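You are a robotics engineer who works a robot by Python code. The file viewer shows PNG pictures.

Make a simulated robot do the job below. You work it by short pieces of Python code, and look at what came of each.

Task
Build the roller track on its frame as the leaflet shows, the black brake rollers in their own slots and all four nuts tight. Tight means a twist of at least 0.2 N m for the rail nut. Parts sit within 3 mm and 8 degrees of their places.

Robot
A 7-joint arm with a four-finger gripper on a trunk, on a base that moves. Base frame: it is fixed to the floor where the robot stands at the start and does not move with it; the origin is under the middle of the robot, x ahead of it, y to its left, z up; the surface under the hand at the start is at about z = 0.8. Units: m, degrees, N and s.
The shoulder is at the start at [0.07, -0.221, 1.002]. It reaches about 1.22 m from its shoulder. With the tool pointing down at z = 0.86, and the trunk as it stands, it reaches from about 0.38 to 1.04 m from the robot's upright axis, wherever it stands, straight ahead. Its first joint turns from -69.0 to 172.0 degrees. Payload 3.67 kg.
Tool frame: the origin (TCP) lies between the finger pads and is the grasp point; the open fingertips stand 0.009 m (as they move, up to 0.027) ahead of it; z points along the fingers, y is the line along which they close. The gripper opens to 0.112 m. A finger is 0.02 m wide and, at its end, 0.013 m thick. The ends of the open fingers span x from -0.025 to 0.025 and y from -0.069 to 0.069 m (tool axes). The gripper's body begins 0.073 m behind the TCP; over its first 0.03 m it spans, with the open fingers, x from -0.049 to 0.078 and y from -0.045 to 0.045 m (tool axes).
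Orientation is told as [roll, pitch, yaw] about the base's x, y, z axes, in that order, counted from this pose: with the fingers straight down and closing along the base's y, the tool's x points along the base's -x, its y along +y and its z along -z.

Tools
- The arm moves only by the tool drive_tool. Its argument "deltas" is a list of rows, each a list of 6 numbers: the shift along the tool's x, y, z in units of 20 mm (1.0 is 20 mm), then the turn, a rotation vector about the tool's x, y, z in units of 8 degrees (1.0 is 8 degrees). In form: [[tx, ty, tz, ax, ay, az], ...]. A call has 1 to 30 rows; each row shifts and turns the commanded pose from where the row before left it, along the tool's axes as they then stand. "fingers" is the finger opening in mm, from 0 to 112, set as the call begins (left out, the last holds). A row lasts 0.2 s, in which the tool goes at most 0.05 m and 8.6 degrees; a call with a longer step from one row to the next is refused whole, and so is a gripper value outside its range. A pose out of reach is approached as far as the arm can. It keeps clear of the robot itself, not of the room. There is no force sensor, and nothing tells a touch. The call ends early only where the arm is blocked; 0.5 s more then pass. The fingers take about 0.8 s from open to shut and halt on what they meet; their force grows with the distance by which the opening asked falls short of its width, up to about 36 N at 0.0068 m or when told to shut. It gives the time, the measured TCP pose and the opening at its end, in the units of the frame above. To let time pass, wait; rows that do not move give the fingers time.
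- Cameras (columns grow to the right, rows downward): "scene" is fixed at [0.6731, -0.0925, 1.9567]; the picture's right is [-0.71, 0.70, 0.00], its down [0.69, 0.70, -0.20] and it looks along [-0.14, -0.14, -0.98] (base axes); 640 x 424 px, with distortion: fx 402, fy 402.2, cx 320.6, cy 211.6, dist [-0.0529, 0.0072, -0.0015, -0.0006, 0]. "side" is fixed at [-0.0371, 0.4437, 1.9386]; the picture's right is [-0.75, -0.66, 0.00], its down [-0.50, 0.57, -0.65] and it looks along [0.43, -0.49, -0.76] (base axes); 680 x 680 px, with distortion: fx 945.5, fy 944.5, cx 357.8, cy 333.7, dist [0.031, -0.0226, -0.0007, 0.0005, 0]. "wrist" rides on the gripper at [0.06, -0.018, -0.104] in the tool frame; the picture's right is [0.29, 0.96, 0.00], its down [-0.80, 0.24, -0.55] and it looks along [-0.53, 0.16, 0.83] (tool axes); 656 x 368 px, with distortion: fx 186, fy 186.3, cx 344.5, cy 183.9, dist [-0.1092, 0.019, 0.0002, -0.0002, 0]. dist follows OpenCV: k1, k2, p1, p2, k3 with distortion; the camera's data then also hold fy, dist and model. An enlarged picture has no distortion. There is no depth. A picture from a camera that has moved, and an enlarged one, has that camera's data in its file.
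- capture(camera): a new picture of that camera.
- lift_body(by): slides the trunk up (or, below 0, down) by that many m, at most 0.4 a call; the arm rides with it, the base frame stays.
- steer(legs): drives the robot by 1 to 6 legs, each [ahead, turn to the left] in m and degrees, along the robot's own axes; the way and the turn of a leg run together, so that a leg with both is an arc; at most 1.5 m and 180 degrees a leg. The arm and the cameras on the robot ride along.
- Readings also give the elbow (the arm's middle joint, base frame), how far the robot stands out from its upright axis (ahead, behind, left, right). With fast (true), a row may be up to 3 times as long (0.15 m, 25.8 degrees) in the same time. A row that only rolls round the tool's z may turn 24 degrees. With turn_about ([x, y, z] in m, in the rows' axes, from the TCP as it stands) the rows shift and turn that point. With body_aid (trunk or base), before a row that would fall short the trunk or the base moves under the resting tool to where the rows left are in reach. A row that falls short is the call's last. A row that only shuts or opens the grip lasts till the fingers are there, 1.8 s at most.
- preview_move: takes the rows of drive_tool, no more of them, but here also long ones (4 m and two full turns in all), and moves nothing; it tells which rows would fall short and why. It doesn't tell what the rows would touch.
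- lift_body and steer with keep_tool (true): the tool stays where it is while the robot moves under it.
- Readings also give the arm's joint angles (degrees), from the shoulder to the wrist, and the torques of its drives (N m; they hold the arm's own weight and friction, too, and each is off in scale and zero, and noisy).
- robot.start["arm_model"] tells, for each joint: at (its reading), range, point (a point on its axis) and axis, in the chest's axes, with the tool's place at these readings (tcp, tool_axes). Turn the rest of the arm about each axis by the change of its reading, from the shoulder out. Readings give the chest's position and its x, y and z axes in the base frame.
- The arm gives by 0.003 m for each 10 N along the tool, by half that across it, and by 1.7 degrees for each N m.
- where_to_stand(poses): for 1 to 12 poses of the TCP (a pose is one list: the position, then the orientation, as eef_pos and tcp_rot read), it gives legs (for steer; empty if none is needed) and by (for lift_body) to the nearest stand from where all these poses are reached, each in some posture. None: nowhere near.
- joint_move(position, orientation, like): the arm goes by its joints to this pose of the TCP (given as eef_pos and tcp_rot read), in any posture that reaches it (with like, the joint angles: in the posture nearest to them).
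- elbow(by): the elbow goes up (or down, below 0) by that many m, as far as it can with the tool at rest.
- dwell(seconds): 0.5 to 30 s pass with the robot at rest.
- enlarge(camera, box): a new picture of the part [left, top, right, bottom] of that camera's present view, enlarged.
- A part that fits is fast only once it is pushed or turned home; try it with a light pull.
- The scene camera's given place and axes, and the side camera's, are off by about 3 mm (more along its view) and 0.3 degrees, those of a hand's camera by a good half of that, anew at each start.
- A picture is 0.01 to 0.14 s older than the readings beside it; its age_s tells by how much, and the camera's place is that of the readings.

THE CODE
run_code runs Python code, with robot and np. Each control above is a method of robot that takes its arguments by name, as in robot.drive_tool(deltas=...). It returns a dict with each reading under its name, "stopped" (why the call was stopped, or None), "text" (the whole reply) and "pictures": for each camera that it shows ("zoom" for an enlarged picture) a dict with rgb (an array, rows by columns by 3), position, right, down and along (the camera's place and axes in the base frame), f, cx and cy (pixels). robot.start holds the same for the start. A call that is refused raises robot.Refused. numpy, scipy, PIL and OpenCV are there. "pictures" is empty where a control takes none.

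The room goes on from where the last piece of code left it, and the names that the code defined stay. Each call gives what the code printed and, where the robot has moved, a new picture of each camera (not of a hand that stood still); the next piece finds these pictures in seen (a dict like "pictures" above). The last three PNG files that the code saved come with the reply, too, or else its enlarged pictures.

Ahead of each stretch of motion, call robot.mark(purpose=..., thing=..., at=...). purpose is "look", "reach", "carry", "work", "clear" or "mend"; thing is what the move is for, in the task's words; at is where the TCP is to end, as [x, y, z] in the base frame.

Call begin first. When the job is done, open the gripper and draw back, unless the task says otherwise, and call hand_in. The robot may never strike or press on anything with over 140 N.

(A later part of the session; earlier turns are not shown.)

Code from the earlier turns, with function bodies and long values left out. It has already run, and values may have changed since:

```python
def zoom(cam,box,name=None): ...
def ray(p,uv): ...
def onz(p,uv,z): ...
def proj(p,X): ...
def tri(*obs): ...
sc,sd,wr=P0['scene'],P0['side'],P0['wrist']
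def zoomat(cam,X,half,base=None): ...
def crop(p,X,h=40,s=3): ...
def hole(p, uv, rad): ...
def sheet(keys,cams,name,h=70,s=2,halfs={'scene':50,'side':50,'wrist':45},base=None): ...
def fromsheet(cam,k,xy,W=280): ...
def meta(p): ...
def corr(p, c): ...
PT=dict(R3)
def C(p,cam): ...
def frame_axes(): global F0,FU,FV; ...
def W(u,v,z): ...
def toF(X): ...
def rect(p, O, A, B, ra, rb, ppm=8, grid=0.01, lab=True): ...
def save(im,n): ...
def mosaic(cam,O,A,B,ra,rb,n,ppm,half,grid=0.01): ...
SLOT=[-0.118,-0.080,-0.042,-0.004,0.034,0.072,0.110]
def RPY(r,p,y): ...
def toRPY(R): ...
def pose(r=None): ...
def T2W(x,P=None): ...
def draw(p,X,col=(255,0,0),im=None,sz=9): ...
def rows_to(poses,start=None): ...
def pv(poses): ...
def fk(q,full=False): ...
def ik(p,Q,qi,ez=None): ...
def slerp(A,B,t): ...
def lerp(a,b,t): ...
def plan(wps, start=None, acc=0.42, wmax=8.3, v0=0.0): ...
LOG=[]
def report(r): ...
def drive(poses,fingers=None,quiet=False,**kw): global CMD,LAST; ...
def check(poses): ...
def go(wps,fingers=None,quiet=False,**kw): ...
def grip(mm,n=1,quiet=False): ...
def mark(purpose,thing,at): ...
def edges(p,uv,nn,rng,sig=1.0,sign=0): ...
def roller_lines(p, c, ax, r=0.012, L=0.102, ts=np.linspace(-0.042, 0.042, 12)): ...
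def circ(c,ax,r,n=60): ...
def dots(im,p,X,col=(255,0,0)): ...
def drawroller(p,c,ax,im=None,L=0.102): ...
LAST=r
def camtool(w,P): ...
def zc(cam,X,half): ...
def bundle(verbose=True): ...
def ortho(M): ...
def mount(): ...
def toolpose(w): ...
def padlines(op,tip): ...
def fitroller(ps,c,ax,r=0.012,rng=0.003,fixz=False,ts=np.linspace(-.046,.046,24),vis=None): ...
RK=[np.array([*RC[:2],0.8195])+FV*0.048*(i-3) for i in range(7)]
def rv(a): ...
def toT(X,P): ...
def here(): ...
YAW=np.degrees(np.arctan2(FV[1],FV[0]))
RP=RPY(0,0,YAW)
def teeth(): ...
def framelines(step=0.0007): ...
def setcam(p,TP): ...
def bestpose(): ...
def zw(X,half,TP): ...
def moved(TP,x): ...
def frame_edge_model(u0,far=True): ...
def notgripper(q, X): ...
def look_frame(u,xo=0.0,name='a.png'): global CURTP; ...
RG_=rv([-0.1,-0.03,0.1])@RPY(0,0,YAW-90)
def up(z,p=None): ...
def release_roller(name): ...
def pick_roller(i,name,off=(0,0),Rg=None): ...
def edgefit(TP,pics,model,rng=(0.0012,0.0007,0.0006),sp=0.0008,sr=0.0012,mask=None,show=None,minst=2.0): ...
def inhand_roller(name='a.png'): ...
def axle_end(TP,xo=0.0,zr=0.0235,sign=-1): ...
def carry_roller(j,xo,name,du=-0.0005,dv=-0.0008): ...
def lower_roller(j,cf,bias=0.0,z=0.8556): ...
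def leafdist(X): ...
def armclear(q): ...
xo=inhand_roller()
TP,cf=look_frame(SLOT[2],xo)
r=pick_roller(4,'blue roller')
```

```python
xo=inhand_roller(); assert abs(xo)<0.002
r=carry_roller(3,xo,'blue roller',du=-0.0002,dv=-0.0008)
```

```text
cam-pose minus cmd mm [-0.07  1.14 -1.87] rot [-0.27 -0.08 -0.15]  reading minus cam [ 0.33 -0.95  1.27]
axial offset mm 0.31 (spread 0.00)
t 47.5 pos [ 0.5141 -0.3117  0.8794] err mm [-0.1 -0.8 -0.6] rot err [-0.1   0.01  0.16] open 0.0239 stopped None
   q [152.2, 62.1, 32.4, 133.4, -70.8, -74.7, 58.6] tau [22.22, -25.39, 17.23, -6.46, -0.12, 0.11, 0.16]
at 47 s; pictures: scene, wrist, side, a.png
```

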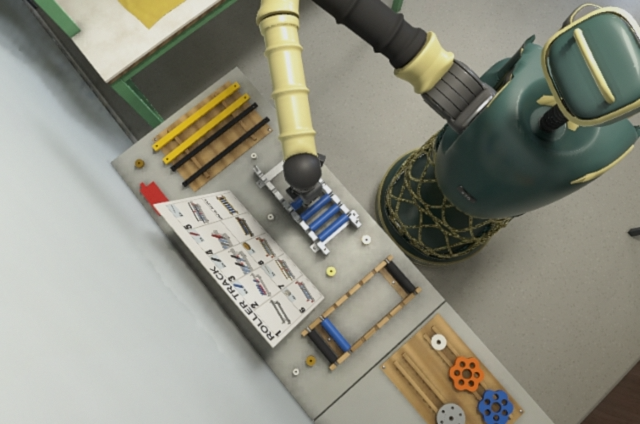

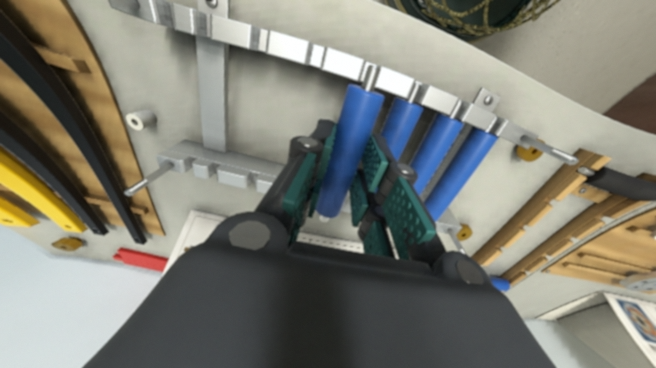

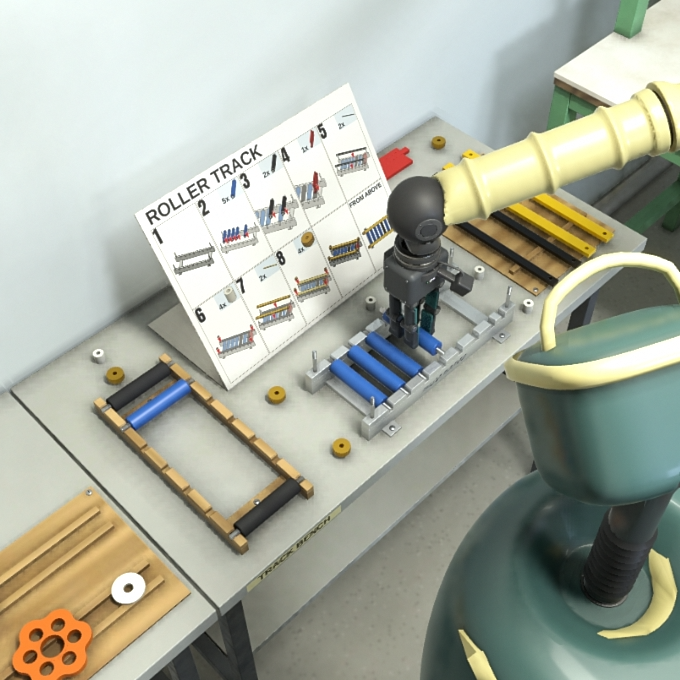

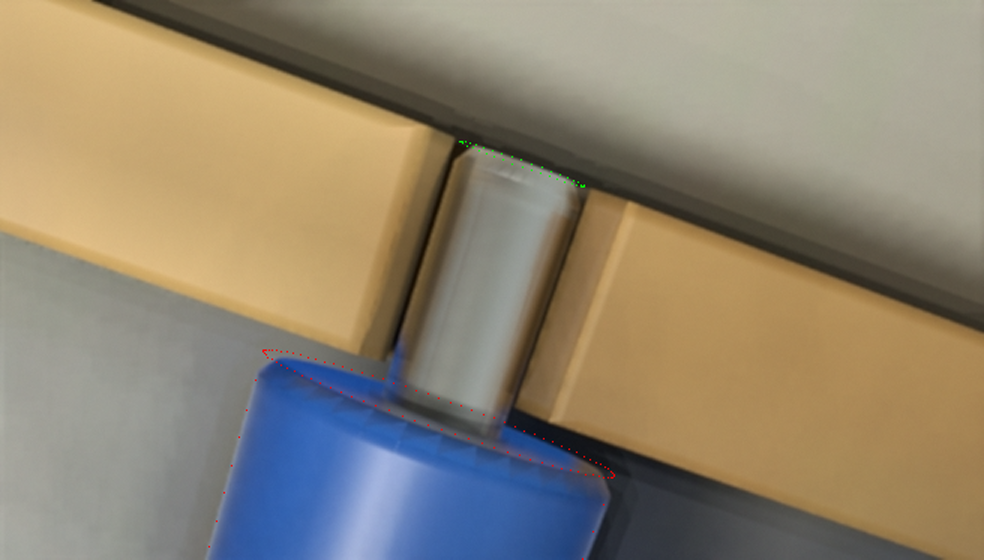

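```python
TP,cf=look_frame(SLOT[3],xo); print(LAST['elbow'])
assert abs(cf[0]-SLOT[3])<0.0015 and abs(cf[1])<0.0015
r=lower_roller(3,cf+[0,0.0002,0],0.0001)
```

```text
cam-pose minus cmd mm [ 1.64  0.81 -0.32] rot [0.   0.02 0.13]  reading minus cam [-1.7  -1.56 -0.28]
edgefit n 216 med 0.101 minus cmd: frame mm [ 0.47  1.71 -0.19] rot [-0.02 -0.    0.13]
roller in frame [-0.0037  0.0009  0.8563] yaw 0.13 tilt -0.0
[0.2212, -0.6692, 1.2169]
t 48.6 pos [ 0.5124 -0.3111  0.8563] err mm [-0.7 -0.4  0.7] rot err [0.   0.   0.06] open 0.0239 stopped None
   q [150.6, 62.0, 30.9, 134.2, -73.3, -72.3, 59.5] tau [22.08, -24.97, 16.82, -6.13, -0.28, -0.05, 0.11]
at 49 s; pictures: scene, wrist, side, a.png
```

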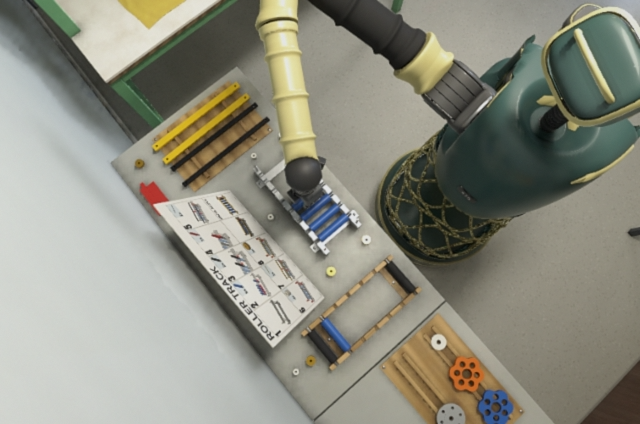

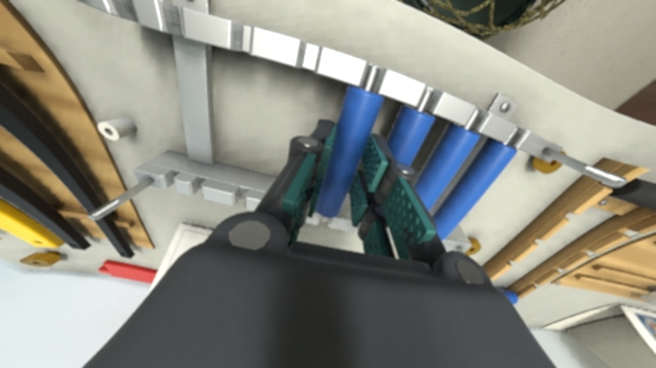

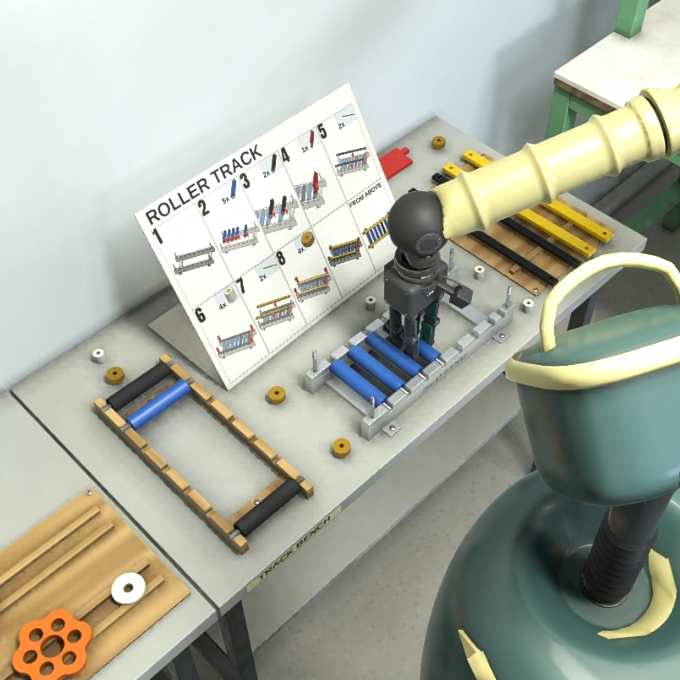

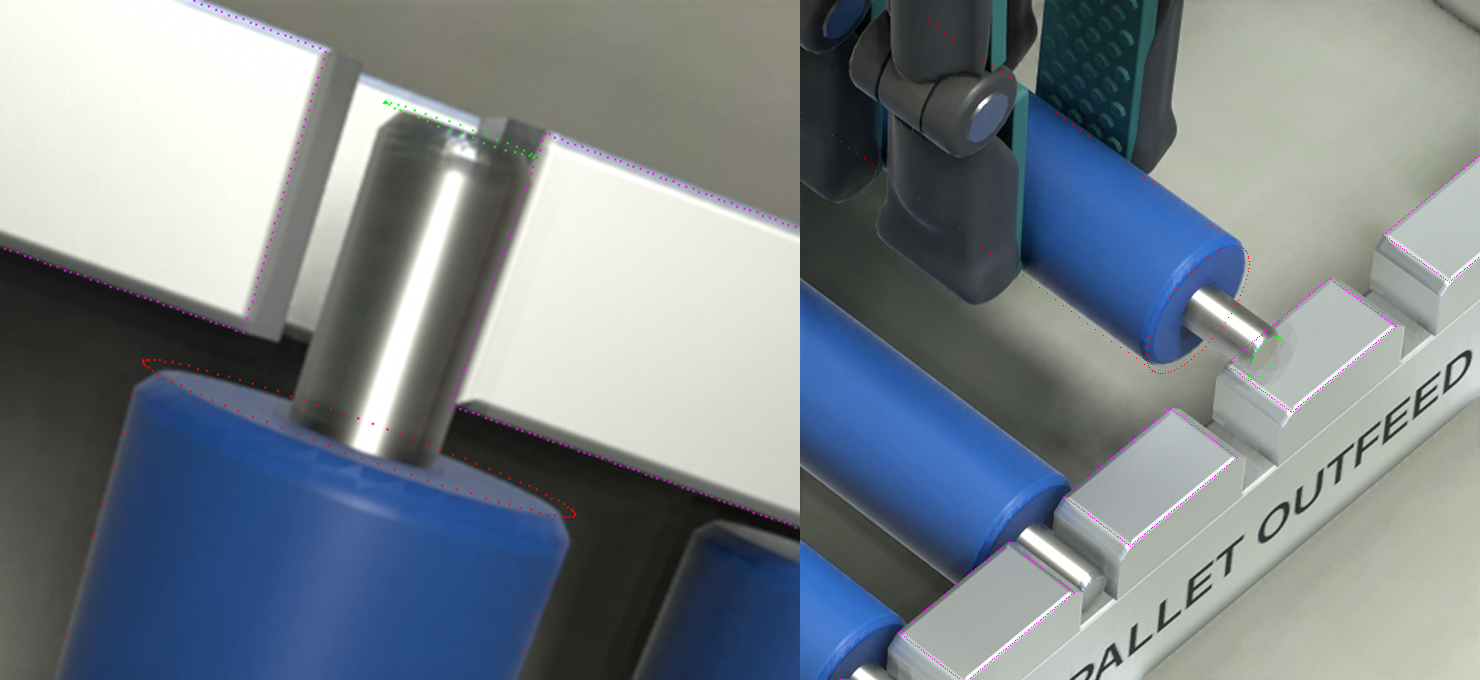

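```python
TP,cf=look_frame(SLOT[3],xo)
assert abs(cf[0]-SLOT[3])<0.0008 and cf[2]<0.8337
release_roller('blue roller')
r=pick_roller(5,'blue roller'); print('arm axis to leaflet',armclear(r['joint angles']),r['elbow'])
```

```text
cam-pose minus cmd mm [ 1.9   0.68 -0.92] rot [-0.02  0.11 -0.02]  reading minus cam [-2.57 -1.08  1.62]
edgefit n 188 med 0.160 minus cmd: frame mm [ 0.45  1.24 -0.01] rot [0.01 0.04 0.06]
roller in frame [-0.0039 -0.0007  0.8321] yaw 0.06 tilt 0.04
t 54.0 pos [0.7228 0.0186 0.8434] err mm [0.4 2.1 0.4] rot err [-0.22 -0.25  0.16] open 0.0348 stopped None
   q [134.2, 8.6, 37.6, 100.4, -42.0, -51.5, 146.1] tau [42.27, 3.26, 11.95, -10.88, -0.26, 0.13, 0.17]
t 54.5 pos [0.7212 0.0164 0.8422] err mm [-1.2 -0.1 -0.8] rot err [-0.22 -0.25  0.06] open 0.0238 stopped None
   q [134.2, 8.6, 37.5, 100.5, -42.0, -51.5, 146.1] tau [41.79, 3.44, 12.48, -11.5, -0.15, 0.27, 0.15]
arm axis to leaflet 0.10015598241454816 [0.4634, -0.2743, 1.343]
at 55 s; pictures: scene, wrist, side, a.png
```

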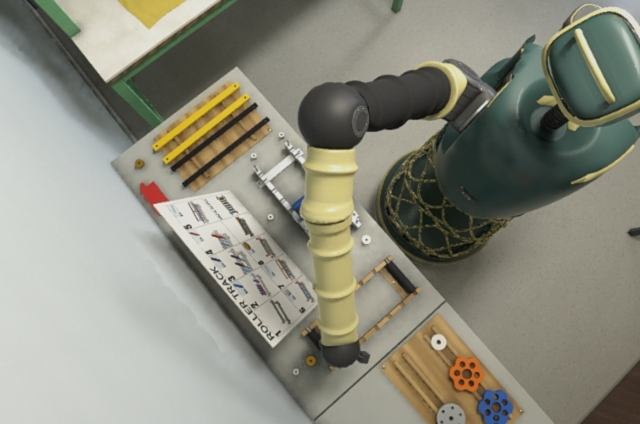

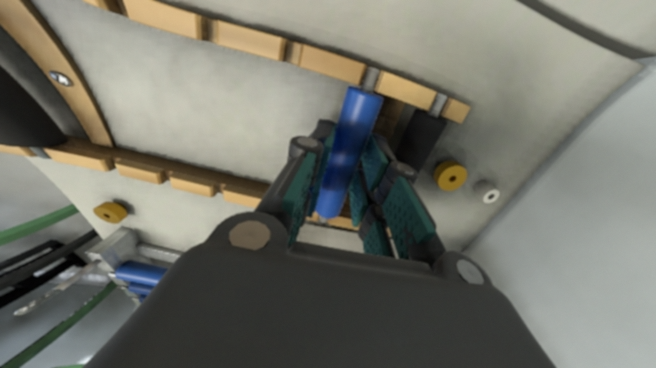

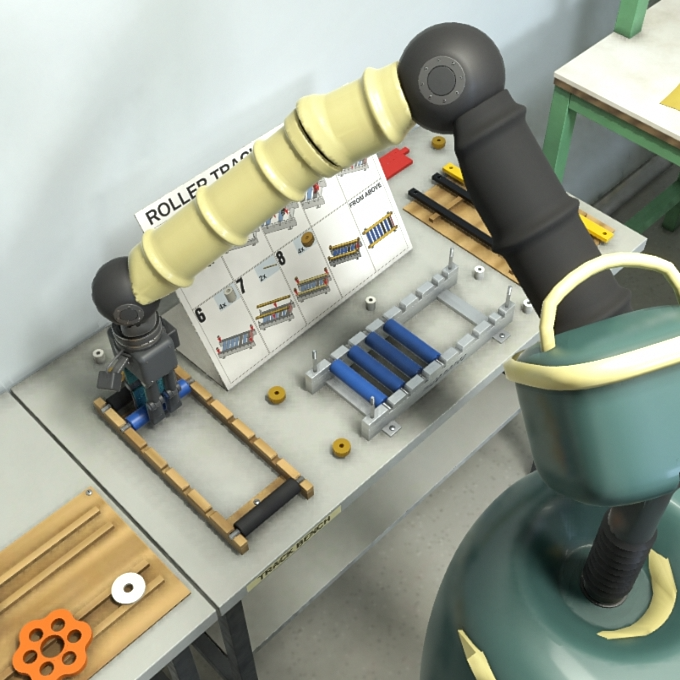

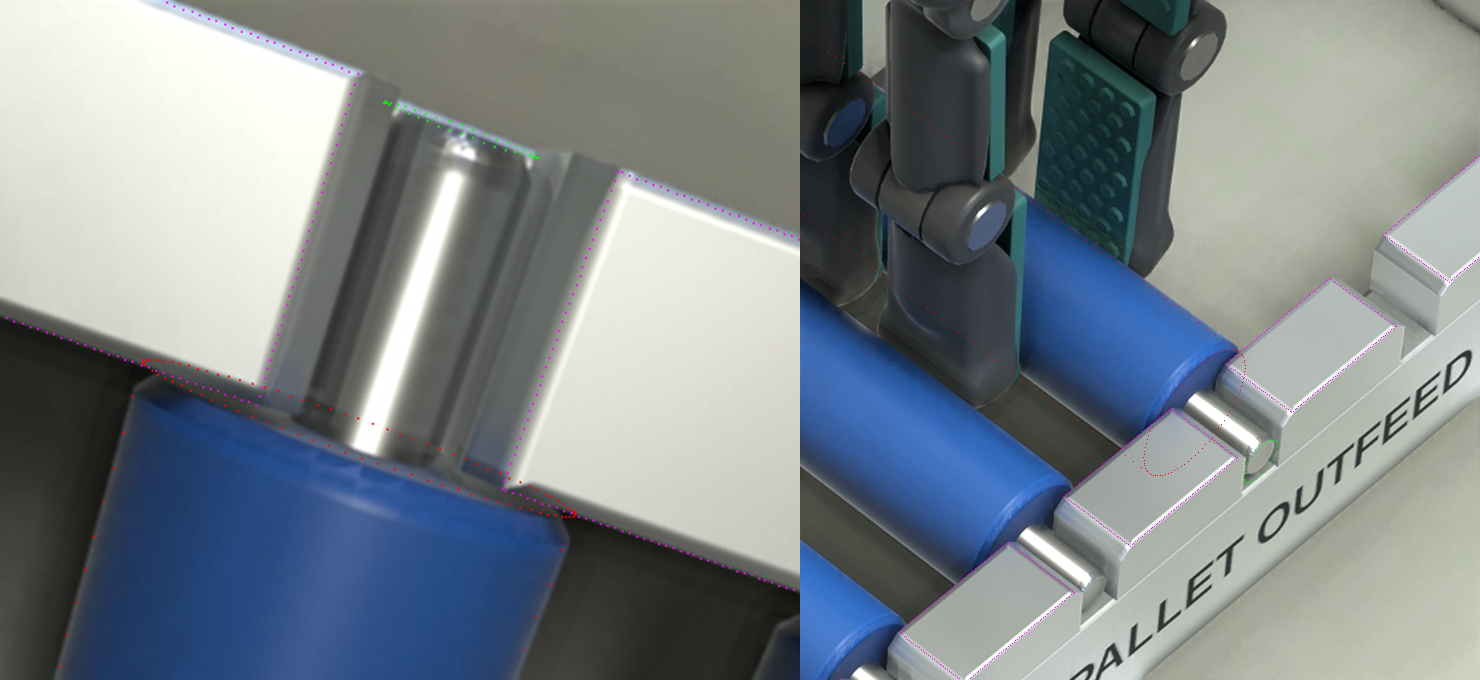

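```python
xo=inhand_roller(); assert abs(xo)<0.002
r=carry_roller(5,xo,'blue roller',du=-0.0003,dv=-0.0010); print(r['elbow'])
```

```text
cam-pose minus cmd mm [0.74 1.35 0.54] rot [-0.15 -0.27  0.01]  reading minus cam [-1.97 -1.41 -1.34]
axial offset mm -0.93 (spread 0.01)
t 59.1 pos [ 0.5082 -0.3861  0.8797] err mm [ 0.5  0.5 -0.3] rot err [ 0.2  -0.01  0.16] open 0.0238 stopped None
   q [153.9, 75.9, 33.6, 131.7, -76.1, -86.4, 51.9] tau [18.81, -30.95, 18.41, -5.14, -0.09, 0.03, 0.19]
[0.1611, -0.7216, 1.1226]
at 59 s; pictures: scene, wrist, side, a.png
```

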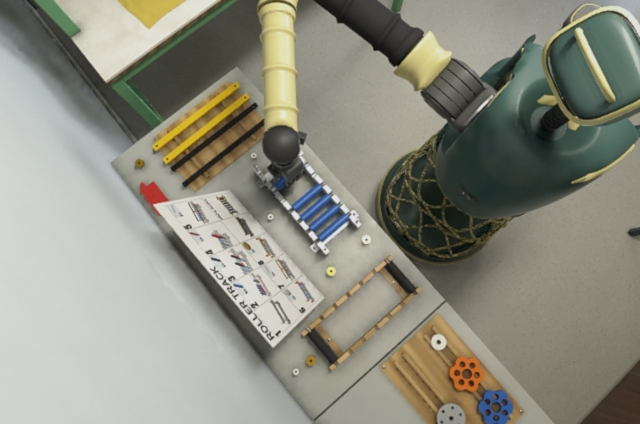

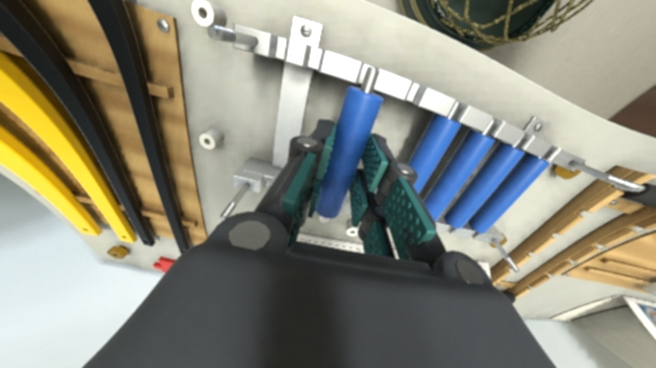

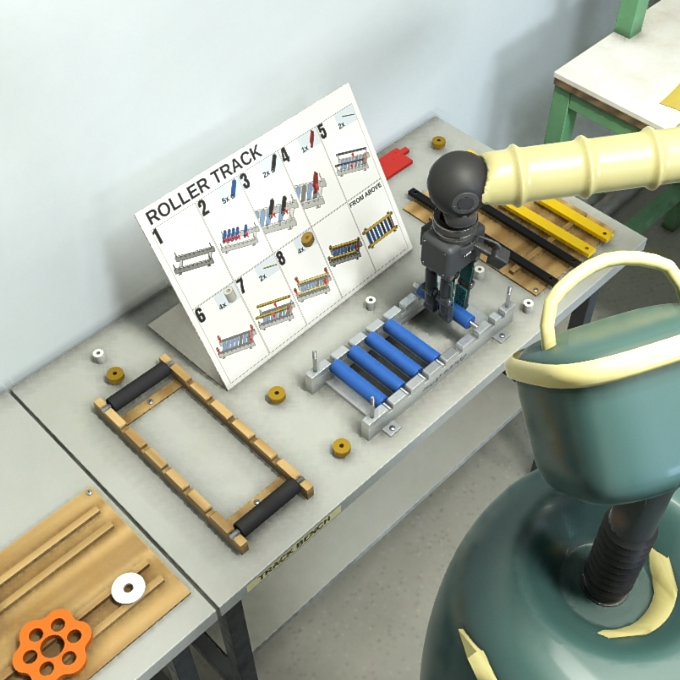

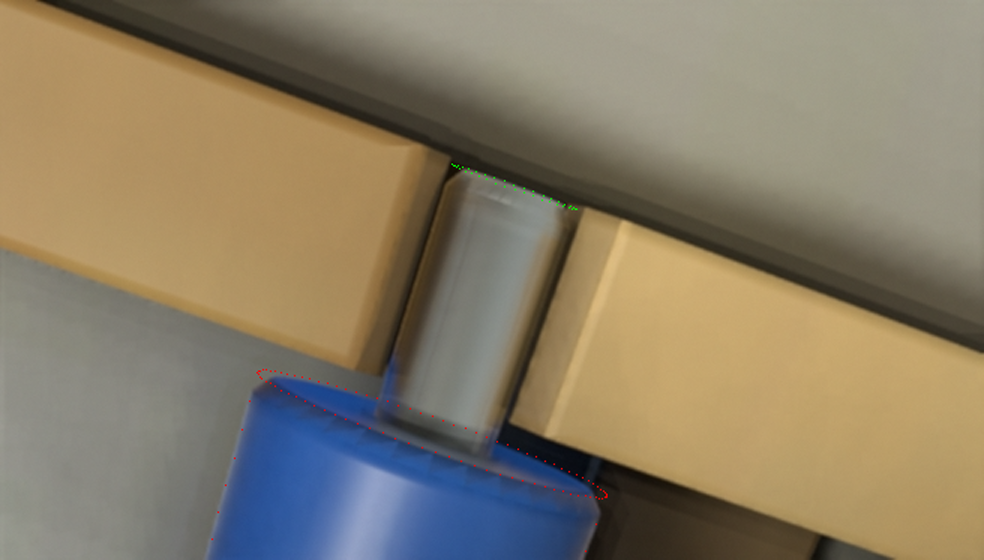

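```python
TP,cf=look_frame(SLOT[5],xo)
assert abs(cf[0]-SLOT[5])<0.0015 and abs(cf[1])<0.0015
print('green table corner',tri((C(sc,'scene'),(107,82)),(C(seen['side'],'side'),(554,74))), onz(C(sc,'scene'),(222,2),0.85))
r=lower_roller(5,np.array([SLOT[5],0,0])+0.7*(cf-[SLOT[5],0,0]),0.0)
```

```text
cam-pose minus cmd mm [ 0.52  1.1  -1.13] rot [ 0.17 -0.12  0.07]  reading minus cam [-0.06 -0.61  0.83]
edgefit n 200 med 0.151 minus cmd: frame mm [-0.31  1.3   0.13] rot [ 0.12 -0.05  0.12]
roller in frame [0.0713 0.0003 0.8566] yaw 0.12 tilt -0.04
green table corner (array([ 0.7032, -0.9647,  0.8908]), [0.0005220683349144817, 0.0005220683349145326]) [ 0.2684 -0.9591  0.85  ]
t 60.4 pos [ 0.5084 -0.3861  0.8546] err mm [ 0.9  0.9 -1. ] rot err [ 0.2  -0.01  0.16] open 0.0238 stopped None
   q [152.4, 76.2, 32.1, 132.3, -78.4, -84.4, 52.3] tau [18.07, -31.17, 18.31, -4.01, -0.13, 0.13, 0.11]
at 60 s; pictures: scene, wrist, side, a.png
```

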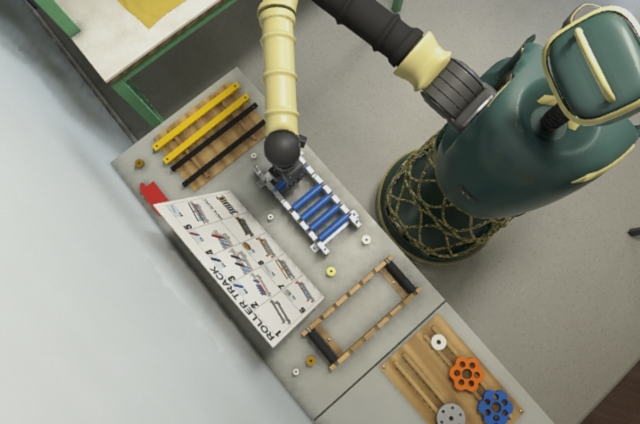

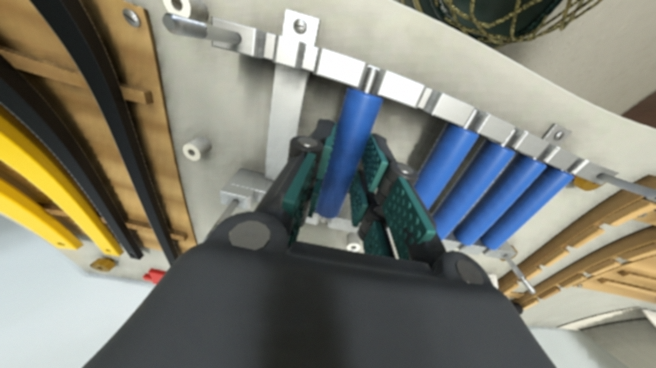

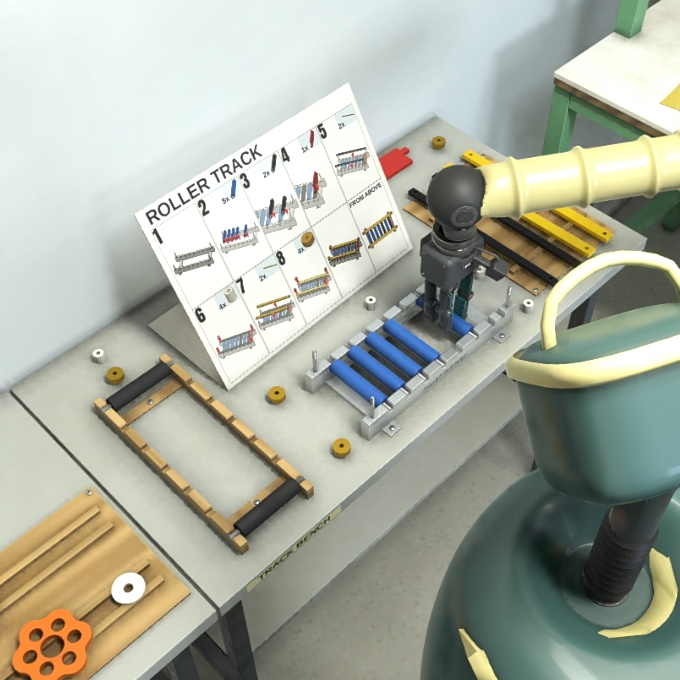

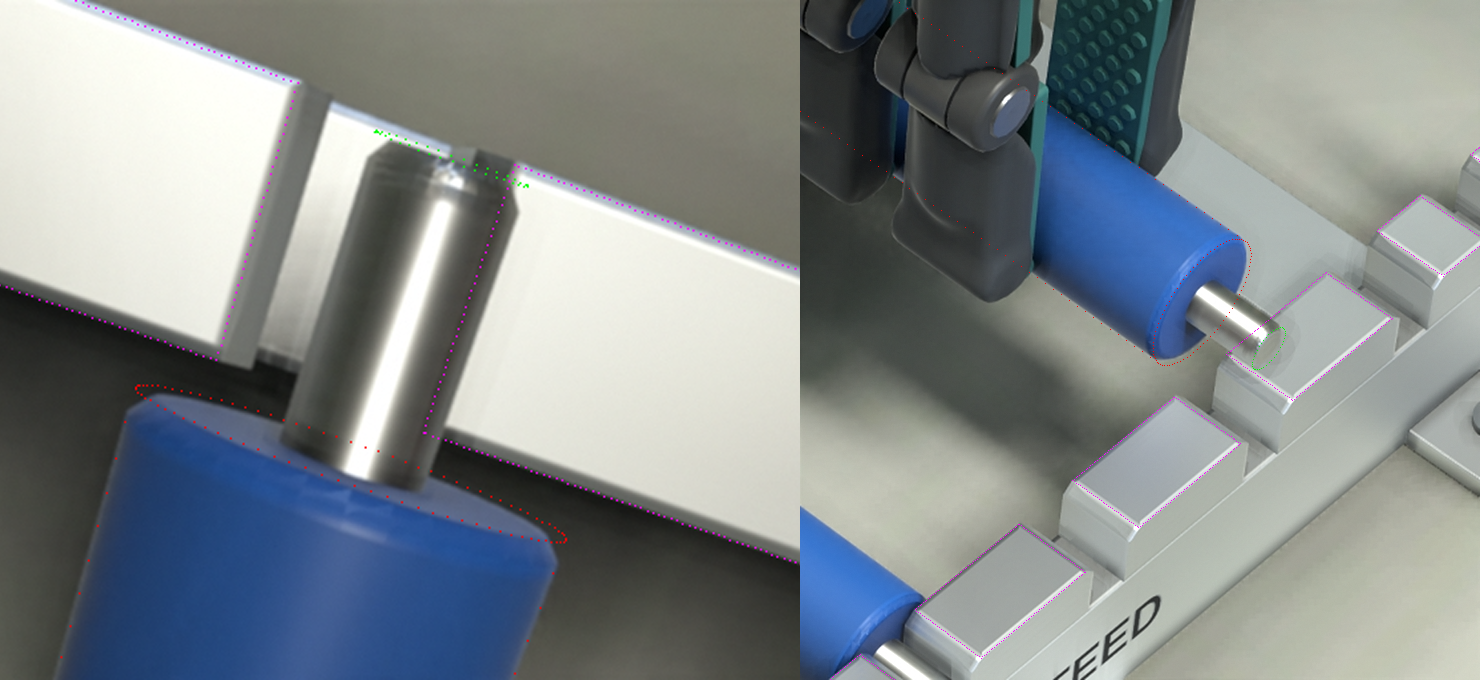

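```python
TP,cf=look_frame(SLOT[5],xo)
assert abs(cf[0]-SLOT[5])<0.0008 and cf[2]<0.8337
release_roller('blue roller')
r=pick_roller(6,'black brake roller'); print('arm axis to leaflet',armclear(r['joint angles']),r['elbow'])
```

```text
cam-pose minus cmd mm [ 0.45  1.59 -0.4 ] rot [ 0.19 -0.33  0.08]  reading minus cam [ 0.46 -0.65 -0.6 ]
edgefit n 176 med 0.157 minus cmd: frame mm [-0.4   1.02  0.51] rot [ 0.14 -0.12  0.13]
roller in frame [ 0.0717 -0.0002  0.8326] yaw 0.13 tilt -0.11
t 65.8 pos [0.7693 0.0154 0.8443] err mm [-1.   2.1  1.3] rot err [-0.11 -0.16  0.16] open 0.035 stopped None
   q [128.4, 11.2, 42.1, 93.2, -47.0, -57.8, 145.9] tau [45.7, 1.87, 14.2, -10.93, -0.19, 0.15, 0.18]
t 66.3 pos [0.7694 0.0152 0.844 ] err mm [-0.9  1.9  1. ] rot err [-0.11 -0.06  0.06] open 0.0241 stopped None
   q [128.3, 11.2, 42.1, 93.2, -47.0, -57.8, 145.9] tau [45.03, 2.19, 14.46, -11.3, -0.17, 0.05, 0.12]
arm axis to leaflet 0.09617234360357611 [0.4921, -0.2975, 1.3014]
at 66 s; pictures: scene, wrist, side, a.png
```

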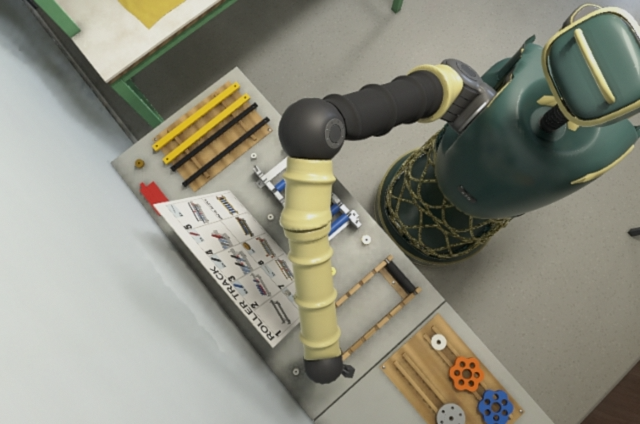

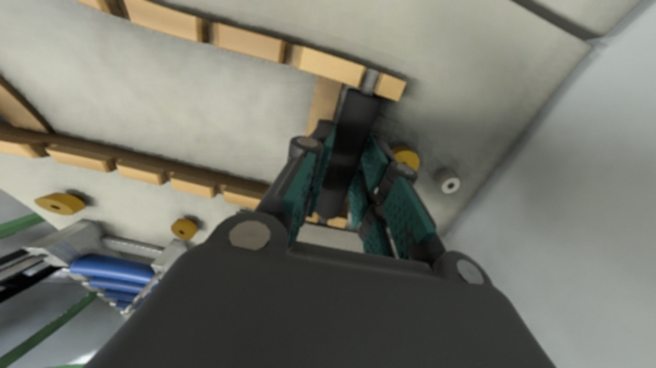

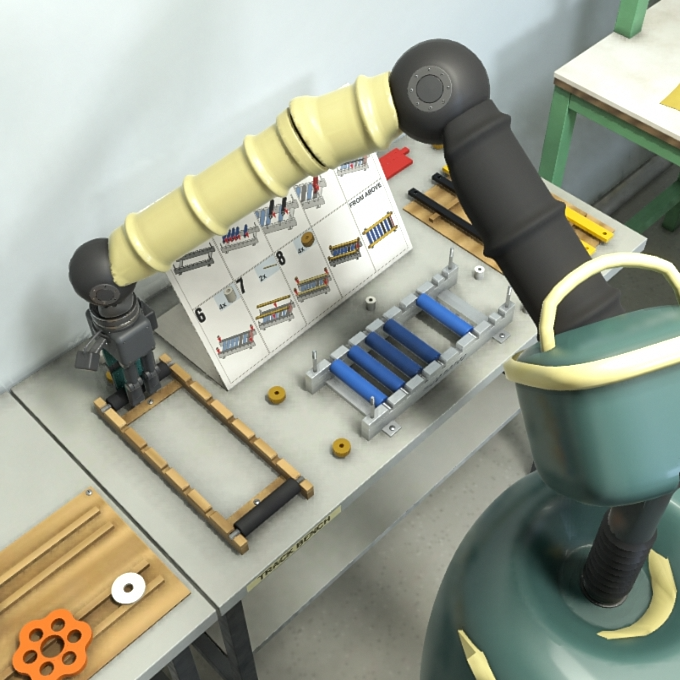

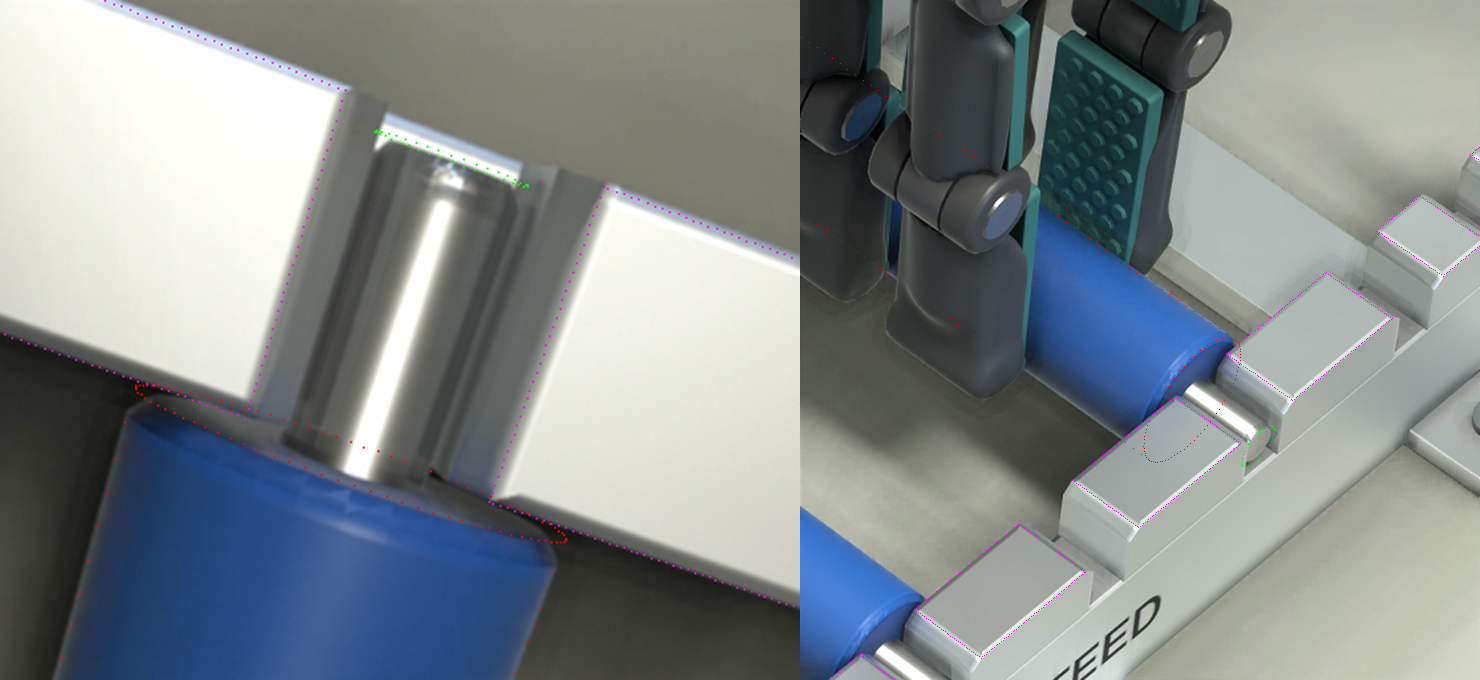

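```python
xo=inhand_roller(); assert abs(xo)<0.0025
TP=bestpose(); p=zw(PT['spD'],40,TP); h=hole(p,proj(p,PT['spD']),0.0033*p['f']/np.linalg.norm(PT['spD']-p['position'])*1.2)
print('spD',h,(onz(p,h[0],PT['spD'][2])-PT['spD'])*1000); save(draw(p,PT['spD']),'b.png')
r=carry_roller(4,xo,'black brake roller',du=0.0,dv=-0.0010); print(r['elbow'])
```

```text
cam-pose minus cmd mm [-0.04  2.53  0.11] rot [-0.14 -0.19  0.05]  reading minus cam [-0.89 -0.64  0.89]
axial offset mm -1.95 (spread 0.00)
spD (array([296.0387, 196.9133]), np.float64(26.136048204547198)) [-0.7398 -2.0784  0.    ]
t 70.6 pos [ 0.5084 -0.3465  0.8808] err mm [-0.8  2.4  0.8] rot err [-0.1   0.01  0.06] open 0.0241 stopped None
   q [149.1, 71.2, 38.1, 133.1, -74.5, -83.2, 56.7] tau [20.57, -27.4, 17.82, -5.42, -0.02, 0.07, 0.17]
[0.1922, -0.7043, 1.1523]
at 71 s; pictures: scene, wrist, side, a.png, b.png
```

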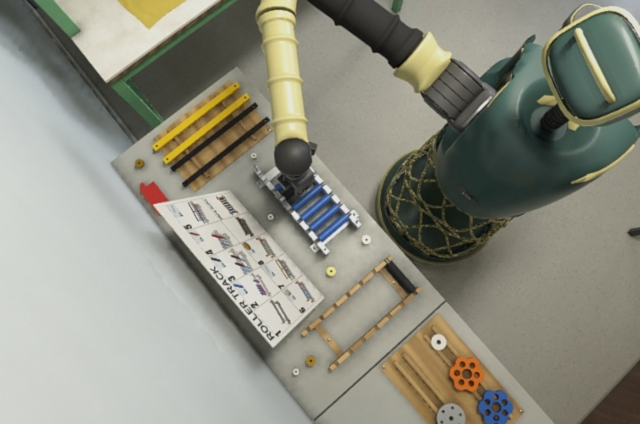

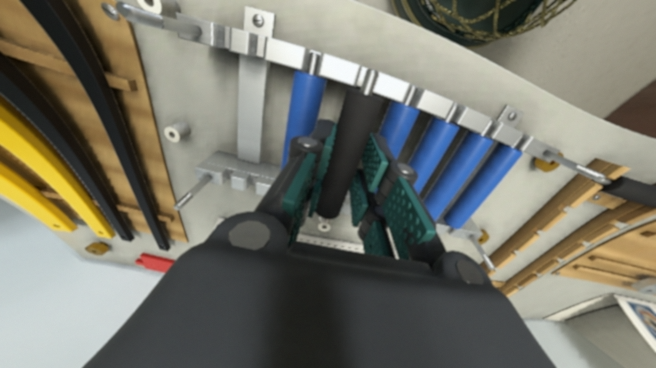

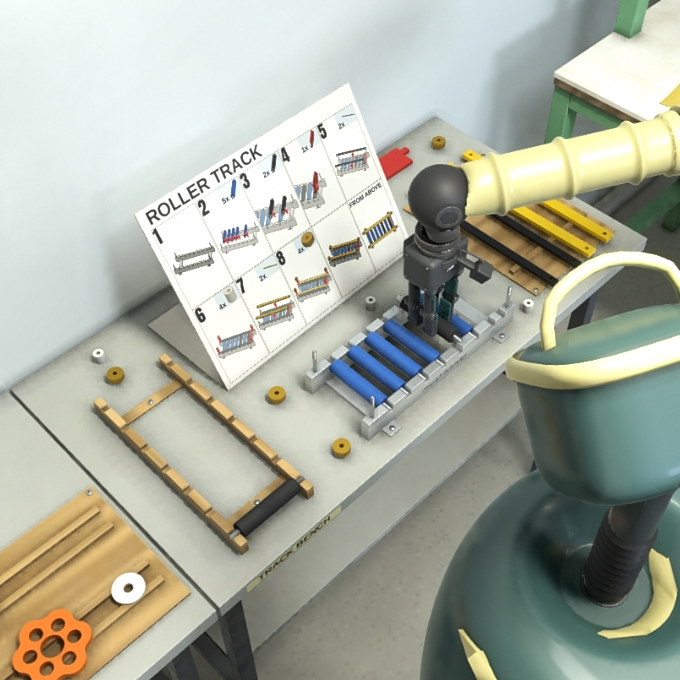

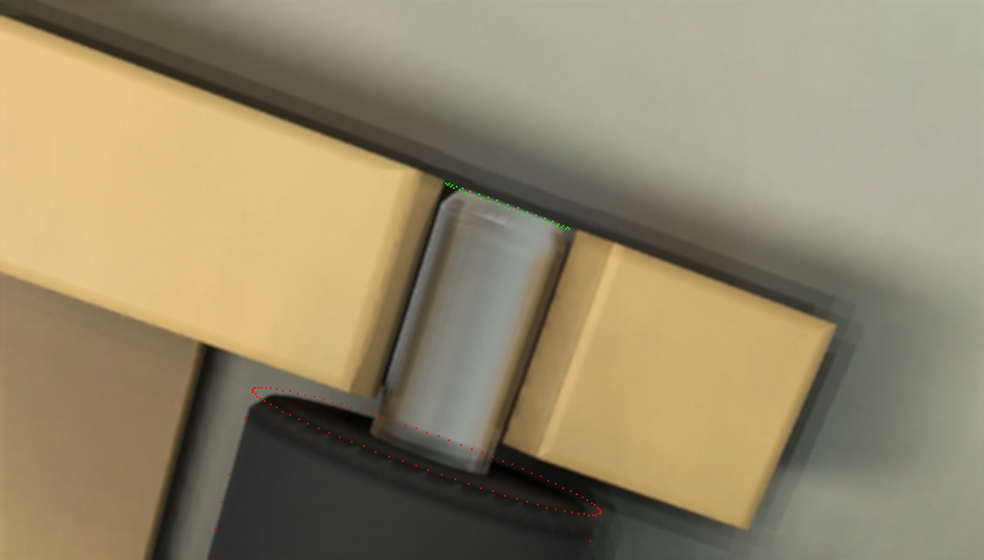

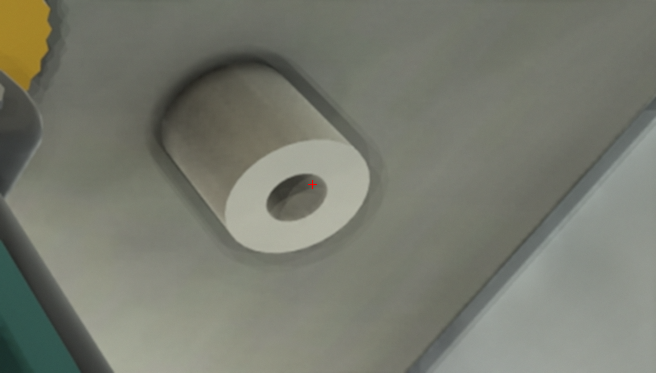

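```python
TP,cf=look_frame(SLOT[4],xo)
for c_,r_ in LOG[::2]: print(r_['clock'],r_['robot x, y, heading'],r_['chest position'],r_['chest axes'][0],np.round((np.array(r_['eef_pos'])-c_[0])*1000,1))
```

```text
cam-pose minus cmd mm [-0.96  1.67  0.68] rot [-0.01 -0.08 -0.13]  reading minus cam [0.16 0.73 0.12]
edgefit n 213 med 0.128 minus cmd: frame mm [-1.2   0.32  0.92] rot [-0.06 -0.02 -0.04]
roller in frame [ 0.0328 -0.0007  0.8574] yaw -0.04 tilt -0.03
5.6 [0.0026, 0.0024, -0.0] [-0.0016, -0.0006, 1.0028] [1.0, 0.0, 0.0] [-0.7 -0.2  0.6]
8.5 [0.0026, 0.0024, -0.0] [-0.0014, -0.0003, 1.0027] [1.0, 0.0, -0.0002] [ 1.  -0.5  0.8]
13.2 [0.0026, 0.0024, -0.0] [-0.0001, -0.0004, 1.0021] [1.0, -0.0001, -0.0001] [ 0.1 -0.5 -1.1]
16.5 [0.0026, 0.0024, -0.0] [-0.0002, -0.0001, 1.0022] [1.0, 0.0, 0.0] [ 0.5 -0.4  0.2]
20.8 [0.0026, 0.0024, -0.0] [0.0002, 0.0005, 1.0018] [1.0, 0.0001, -0.0001] [-0.9 -0.2 -0.9]
26.0 [0.0026, 0.0024, -0.0] [0.0006, 0.0002, 1.0001] [1.0, 0.0001, -0.0003] [ 0.  -0.7 -0.8]
31.6 [0.0026, 0.0024, -0.0] [0.0005, 0.0008, 1.0017] [1.0, 0.0, 0.0001] [-0.7  0.8  1.2]
36.1 [0.0026, 0.0024, -0.0] [0.0006, 0.0004, 1.0019] [1.0, -0.0002, -0.0001] [-0.5  0.3  0.3]
38.9 [0.0026, 0.0024, -0.0] [0.0006, 0.0001, 1.002] [1.0, 0.0, -0.0001] [ 0.5 -1.4 -0.6]
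43.4 [0.0026, 0.0024, -0.0] [0.0006, 0.0006, 1.0023] [1.0, 0.0, -0.0001] [ 0.3  0.2 -0.6]
48.6 [0.0026, 0.0024, -0.0] [0.0007, 0.0002, 1.0016] [1.0, 0.0, -0.0002] [-0.7 -0.4  0.7]
54.0 [0.0026, 0.0024, -0.0] [-0.0011, -0.0005, 1.0028] [1.0, 0.0001, -0.0001] [0.4 2.1 0.4]
59.1 [0.0026, 0.0024, -0.0] [0.0002, -0.001, 1.0032] [1.0, -0.0001, -0.0002] [ 0.5  0.5 -0.3]
61.7 [0.0026, 0.0024, -0.0] [-0.0004, -0.0012, 1.004] [1.0, 0.0, -0.0002] [-0.3 -1.   1.9]
66.3 [0.0026, 0.0024, -0.0] [-0.0013, -0.0006, 1.0011] [1.0, 0.0, -0.0003] [-0.9  1.9  1. ]
at 71 s; pictures: a.png
```

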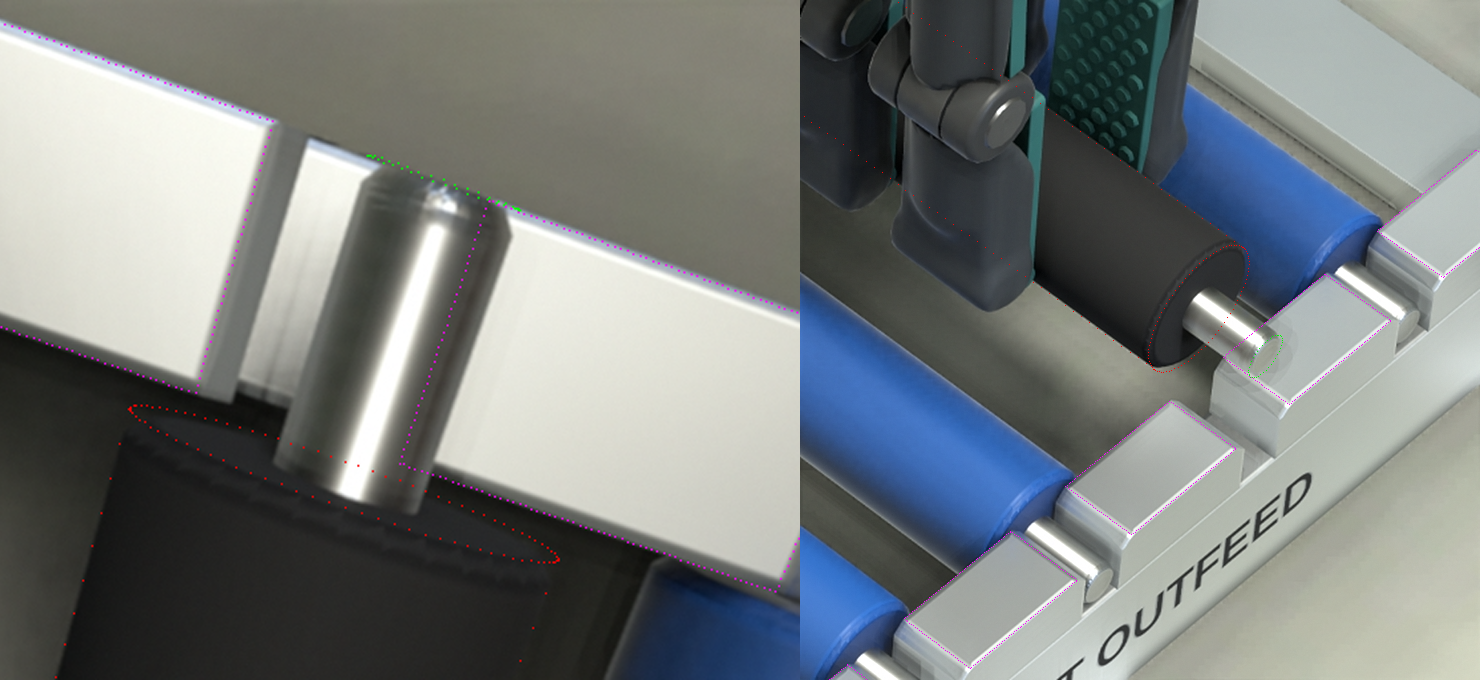

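```python
r=lower_roller(4,np.array([SLOT[4],0,0])+0.85*(cf-[SLOT[4],0,0]),0.0,z=0.8556)
```

```text
t 71.8 pos [ 0.5099 -0.3494  0.8569] err mm [0.2 0.5 1.3] rot err [ 0.1  -0.01  0.06] open 0.0241 stopped None
   q [147.5, 71.4, 36.5, 133.5, -76.9, -81.1, 56.8] tau [19.3, -27.48, 16.59, -5.23, -0.46, -0.38, 0.23]
at 72 s; pictures: scene, wrist, side
```

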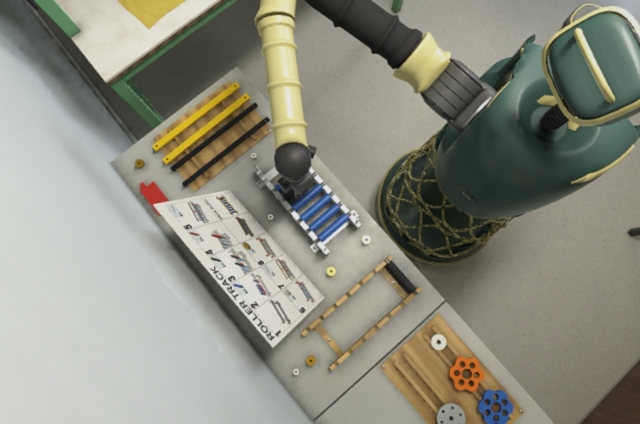

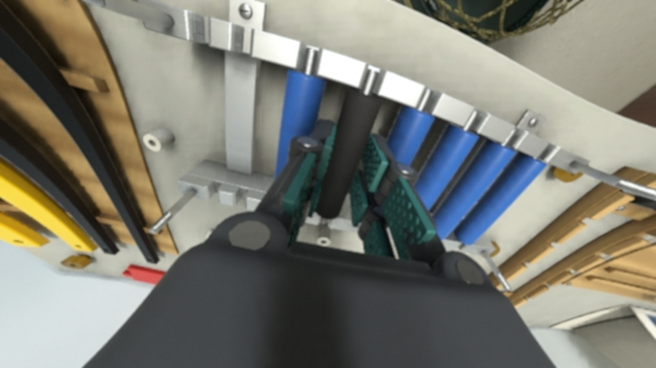

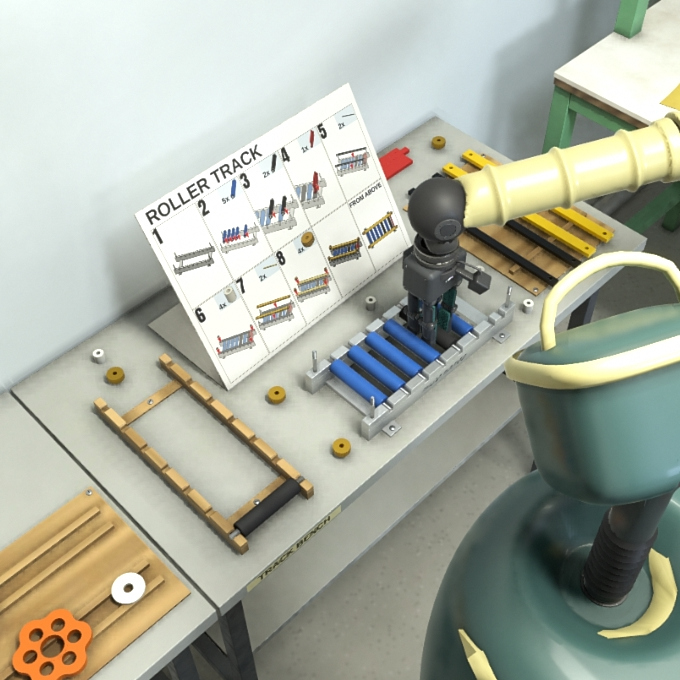

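```python
TP,cf=look_frame(SLOT[4],xo)
g=up(0.8430,RK[0]+np.array([-0.0003,-0.0007,0]))
for Rg in (RG_,RPY(0,0,YAW+90)):
    ps=plan([(up(0.925),None,(0.03,0.03)),(up(0.925,g),Rg,(0.035,0.04)),(g,None,0,0.03)])
    t=W(SLOT[6],0,0.88)
    ps2=plan([(up(0.94,g),None,0.05),(up(0.94,t),RP,0.03),(t,None)],start=ps[-1])
    print(len(ps),pv(ps[::2]+[ps[-1]]+ps2[::2]+[ps2[-1]]))
```

```text
cam-pose minus cmd mm [0.46 2.07 0.3 ] rot [ 0.19 -0.05 -0.04]  reading minus cam [-0.26 -1.53  1.  ]
edgefit n 188 med 0.131 minus cmd: frame mm [-0.75  1.17  0.89] rot [ 0.12 -0.02  0.02]
roller in frame [0.0342 0.0007 0.833 ] yaw 0.02 tilt -0.01
17 every row is in reach
17 every row is in reach
at 72 s; pictures: scene, wrist, side, a.png
```

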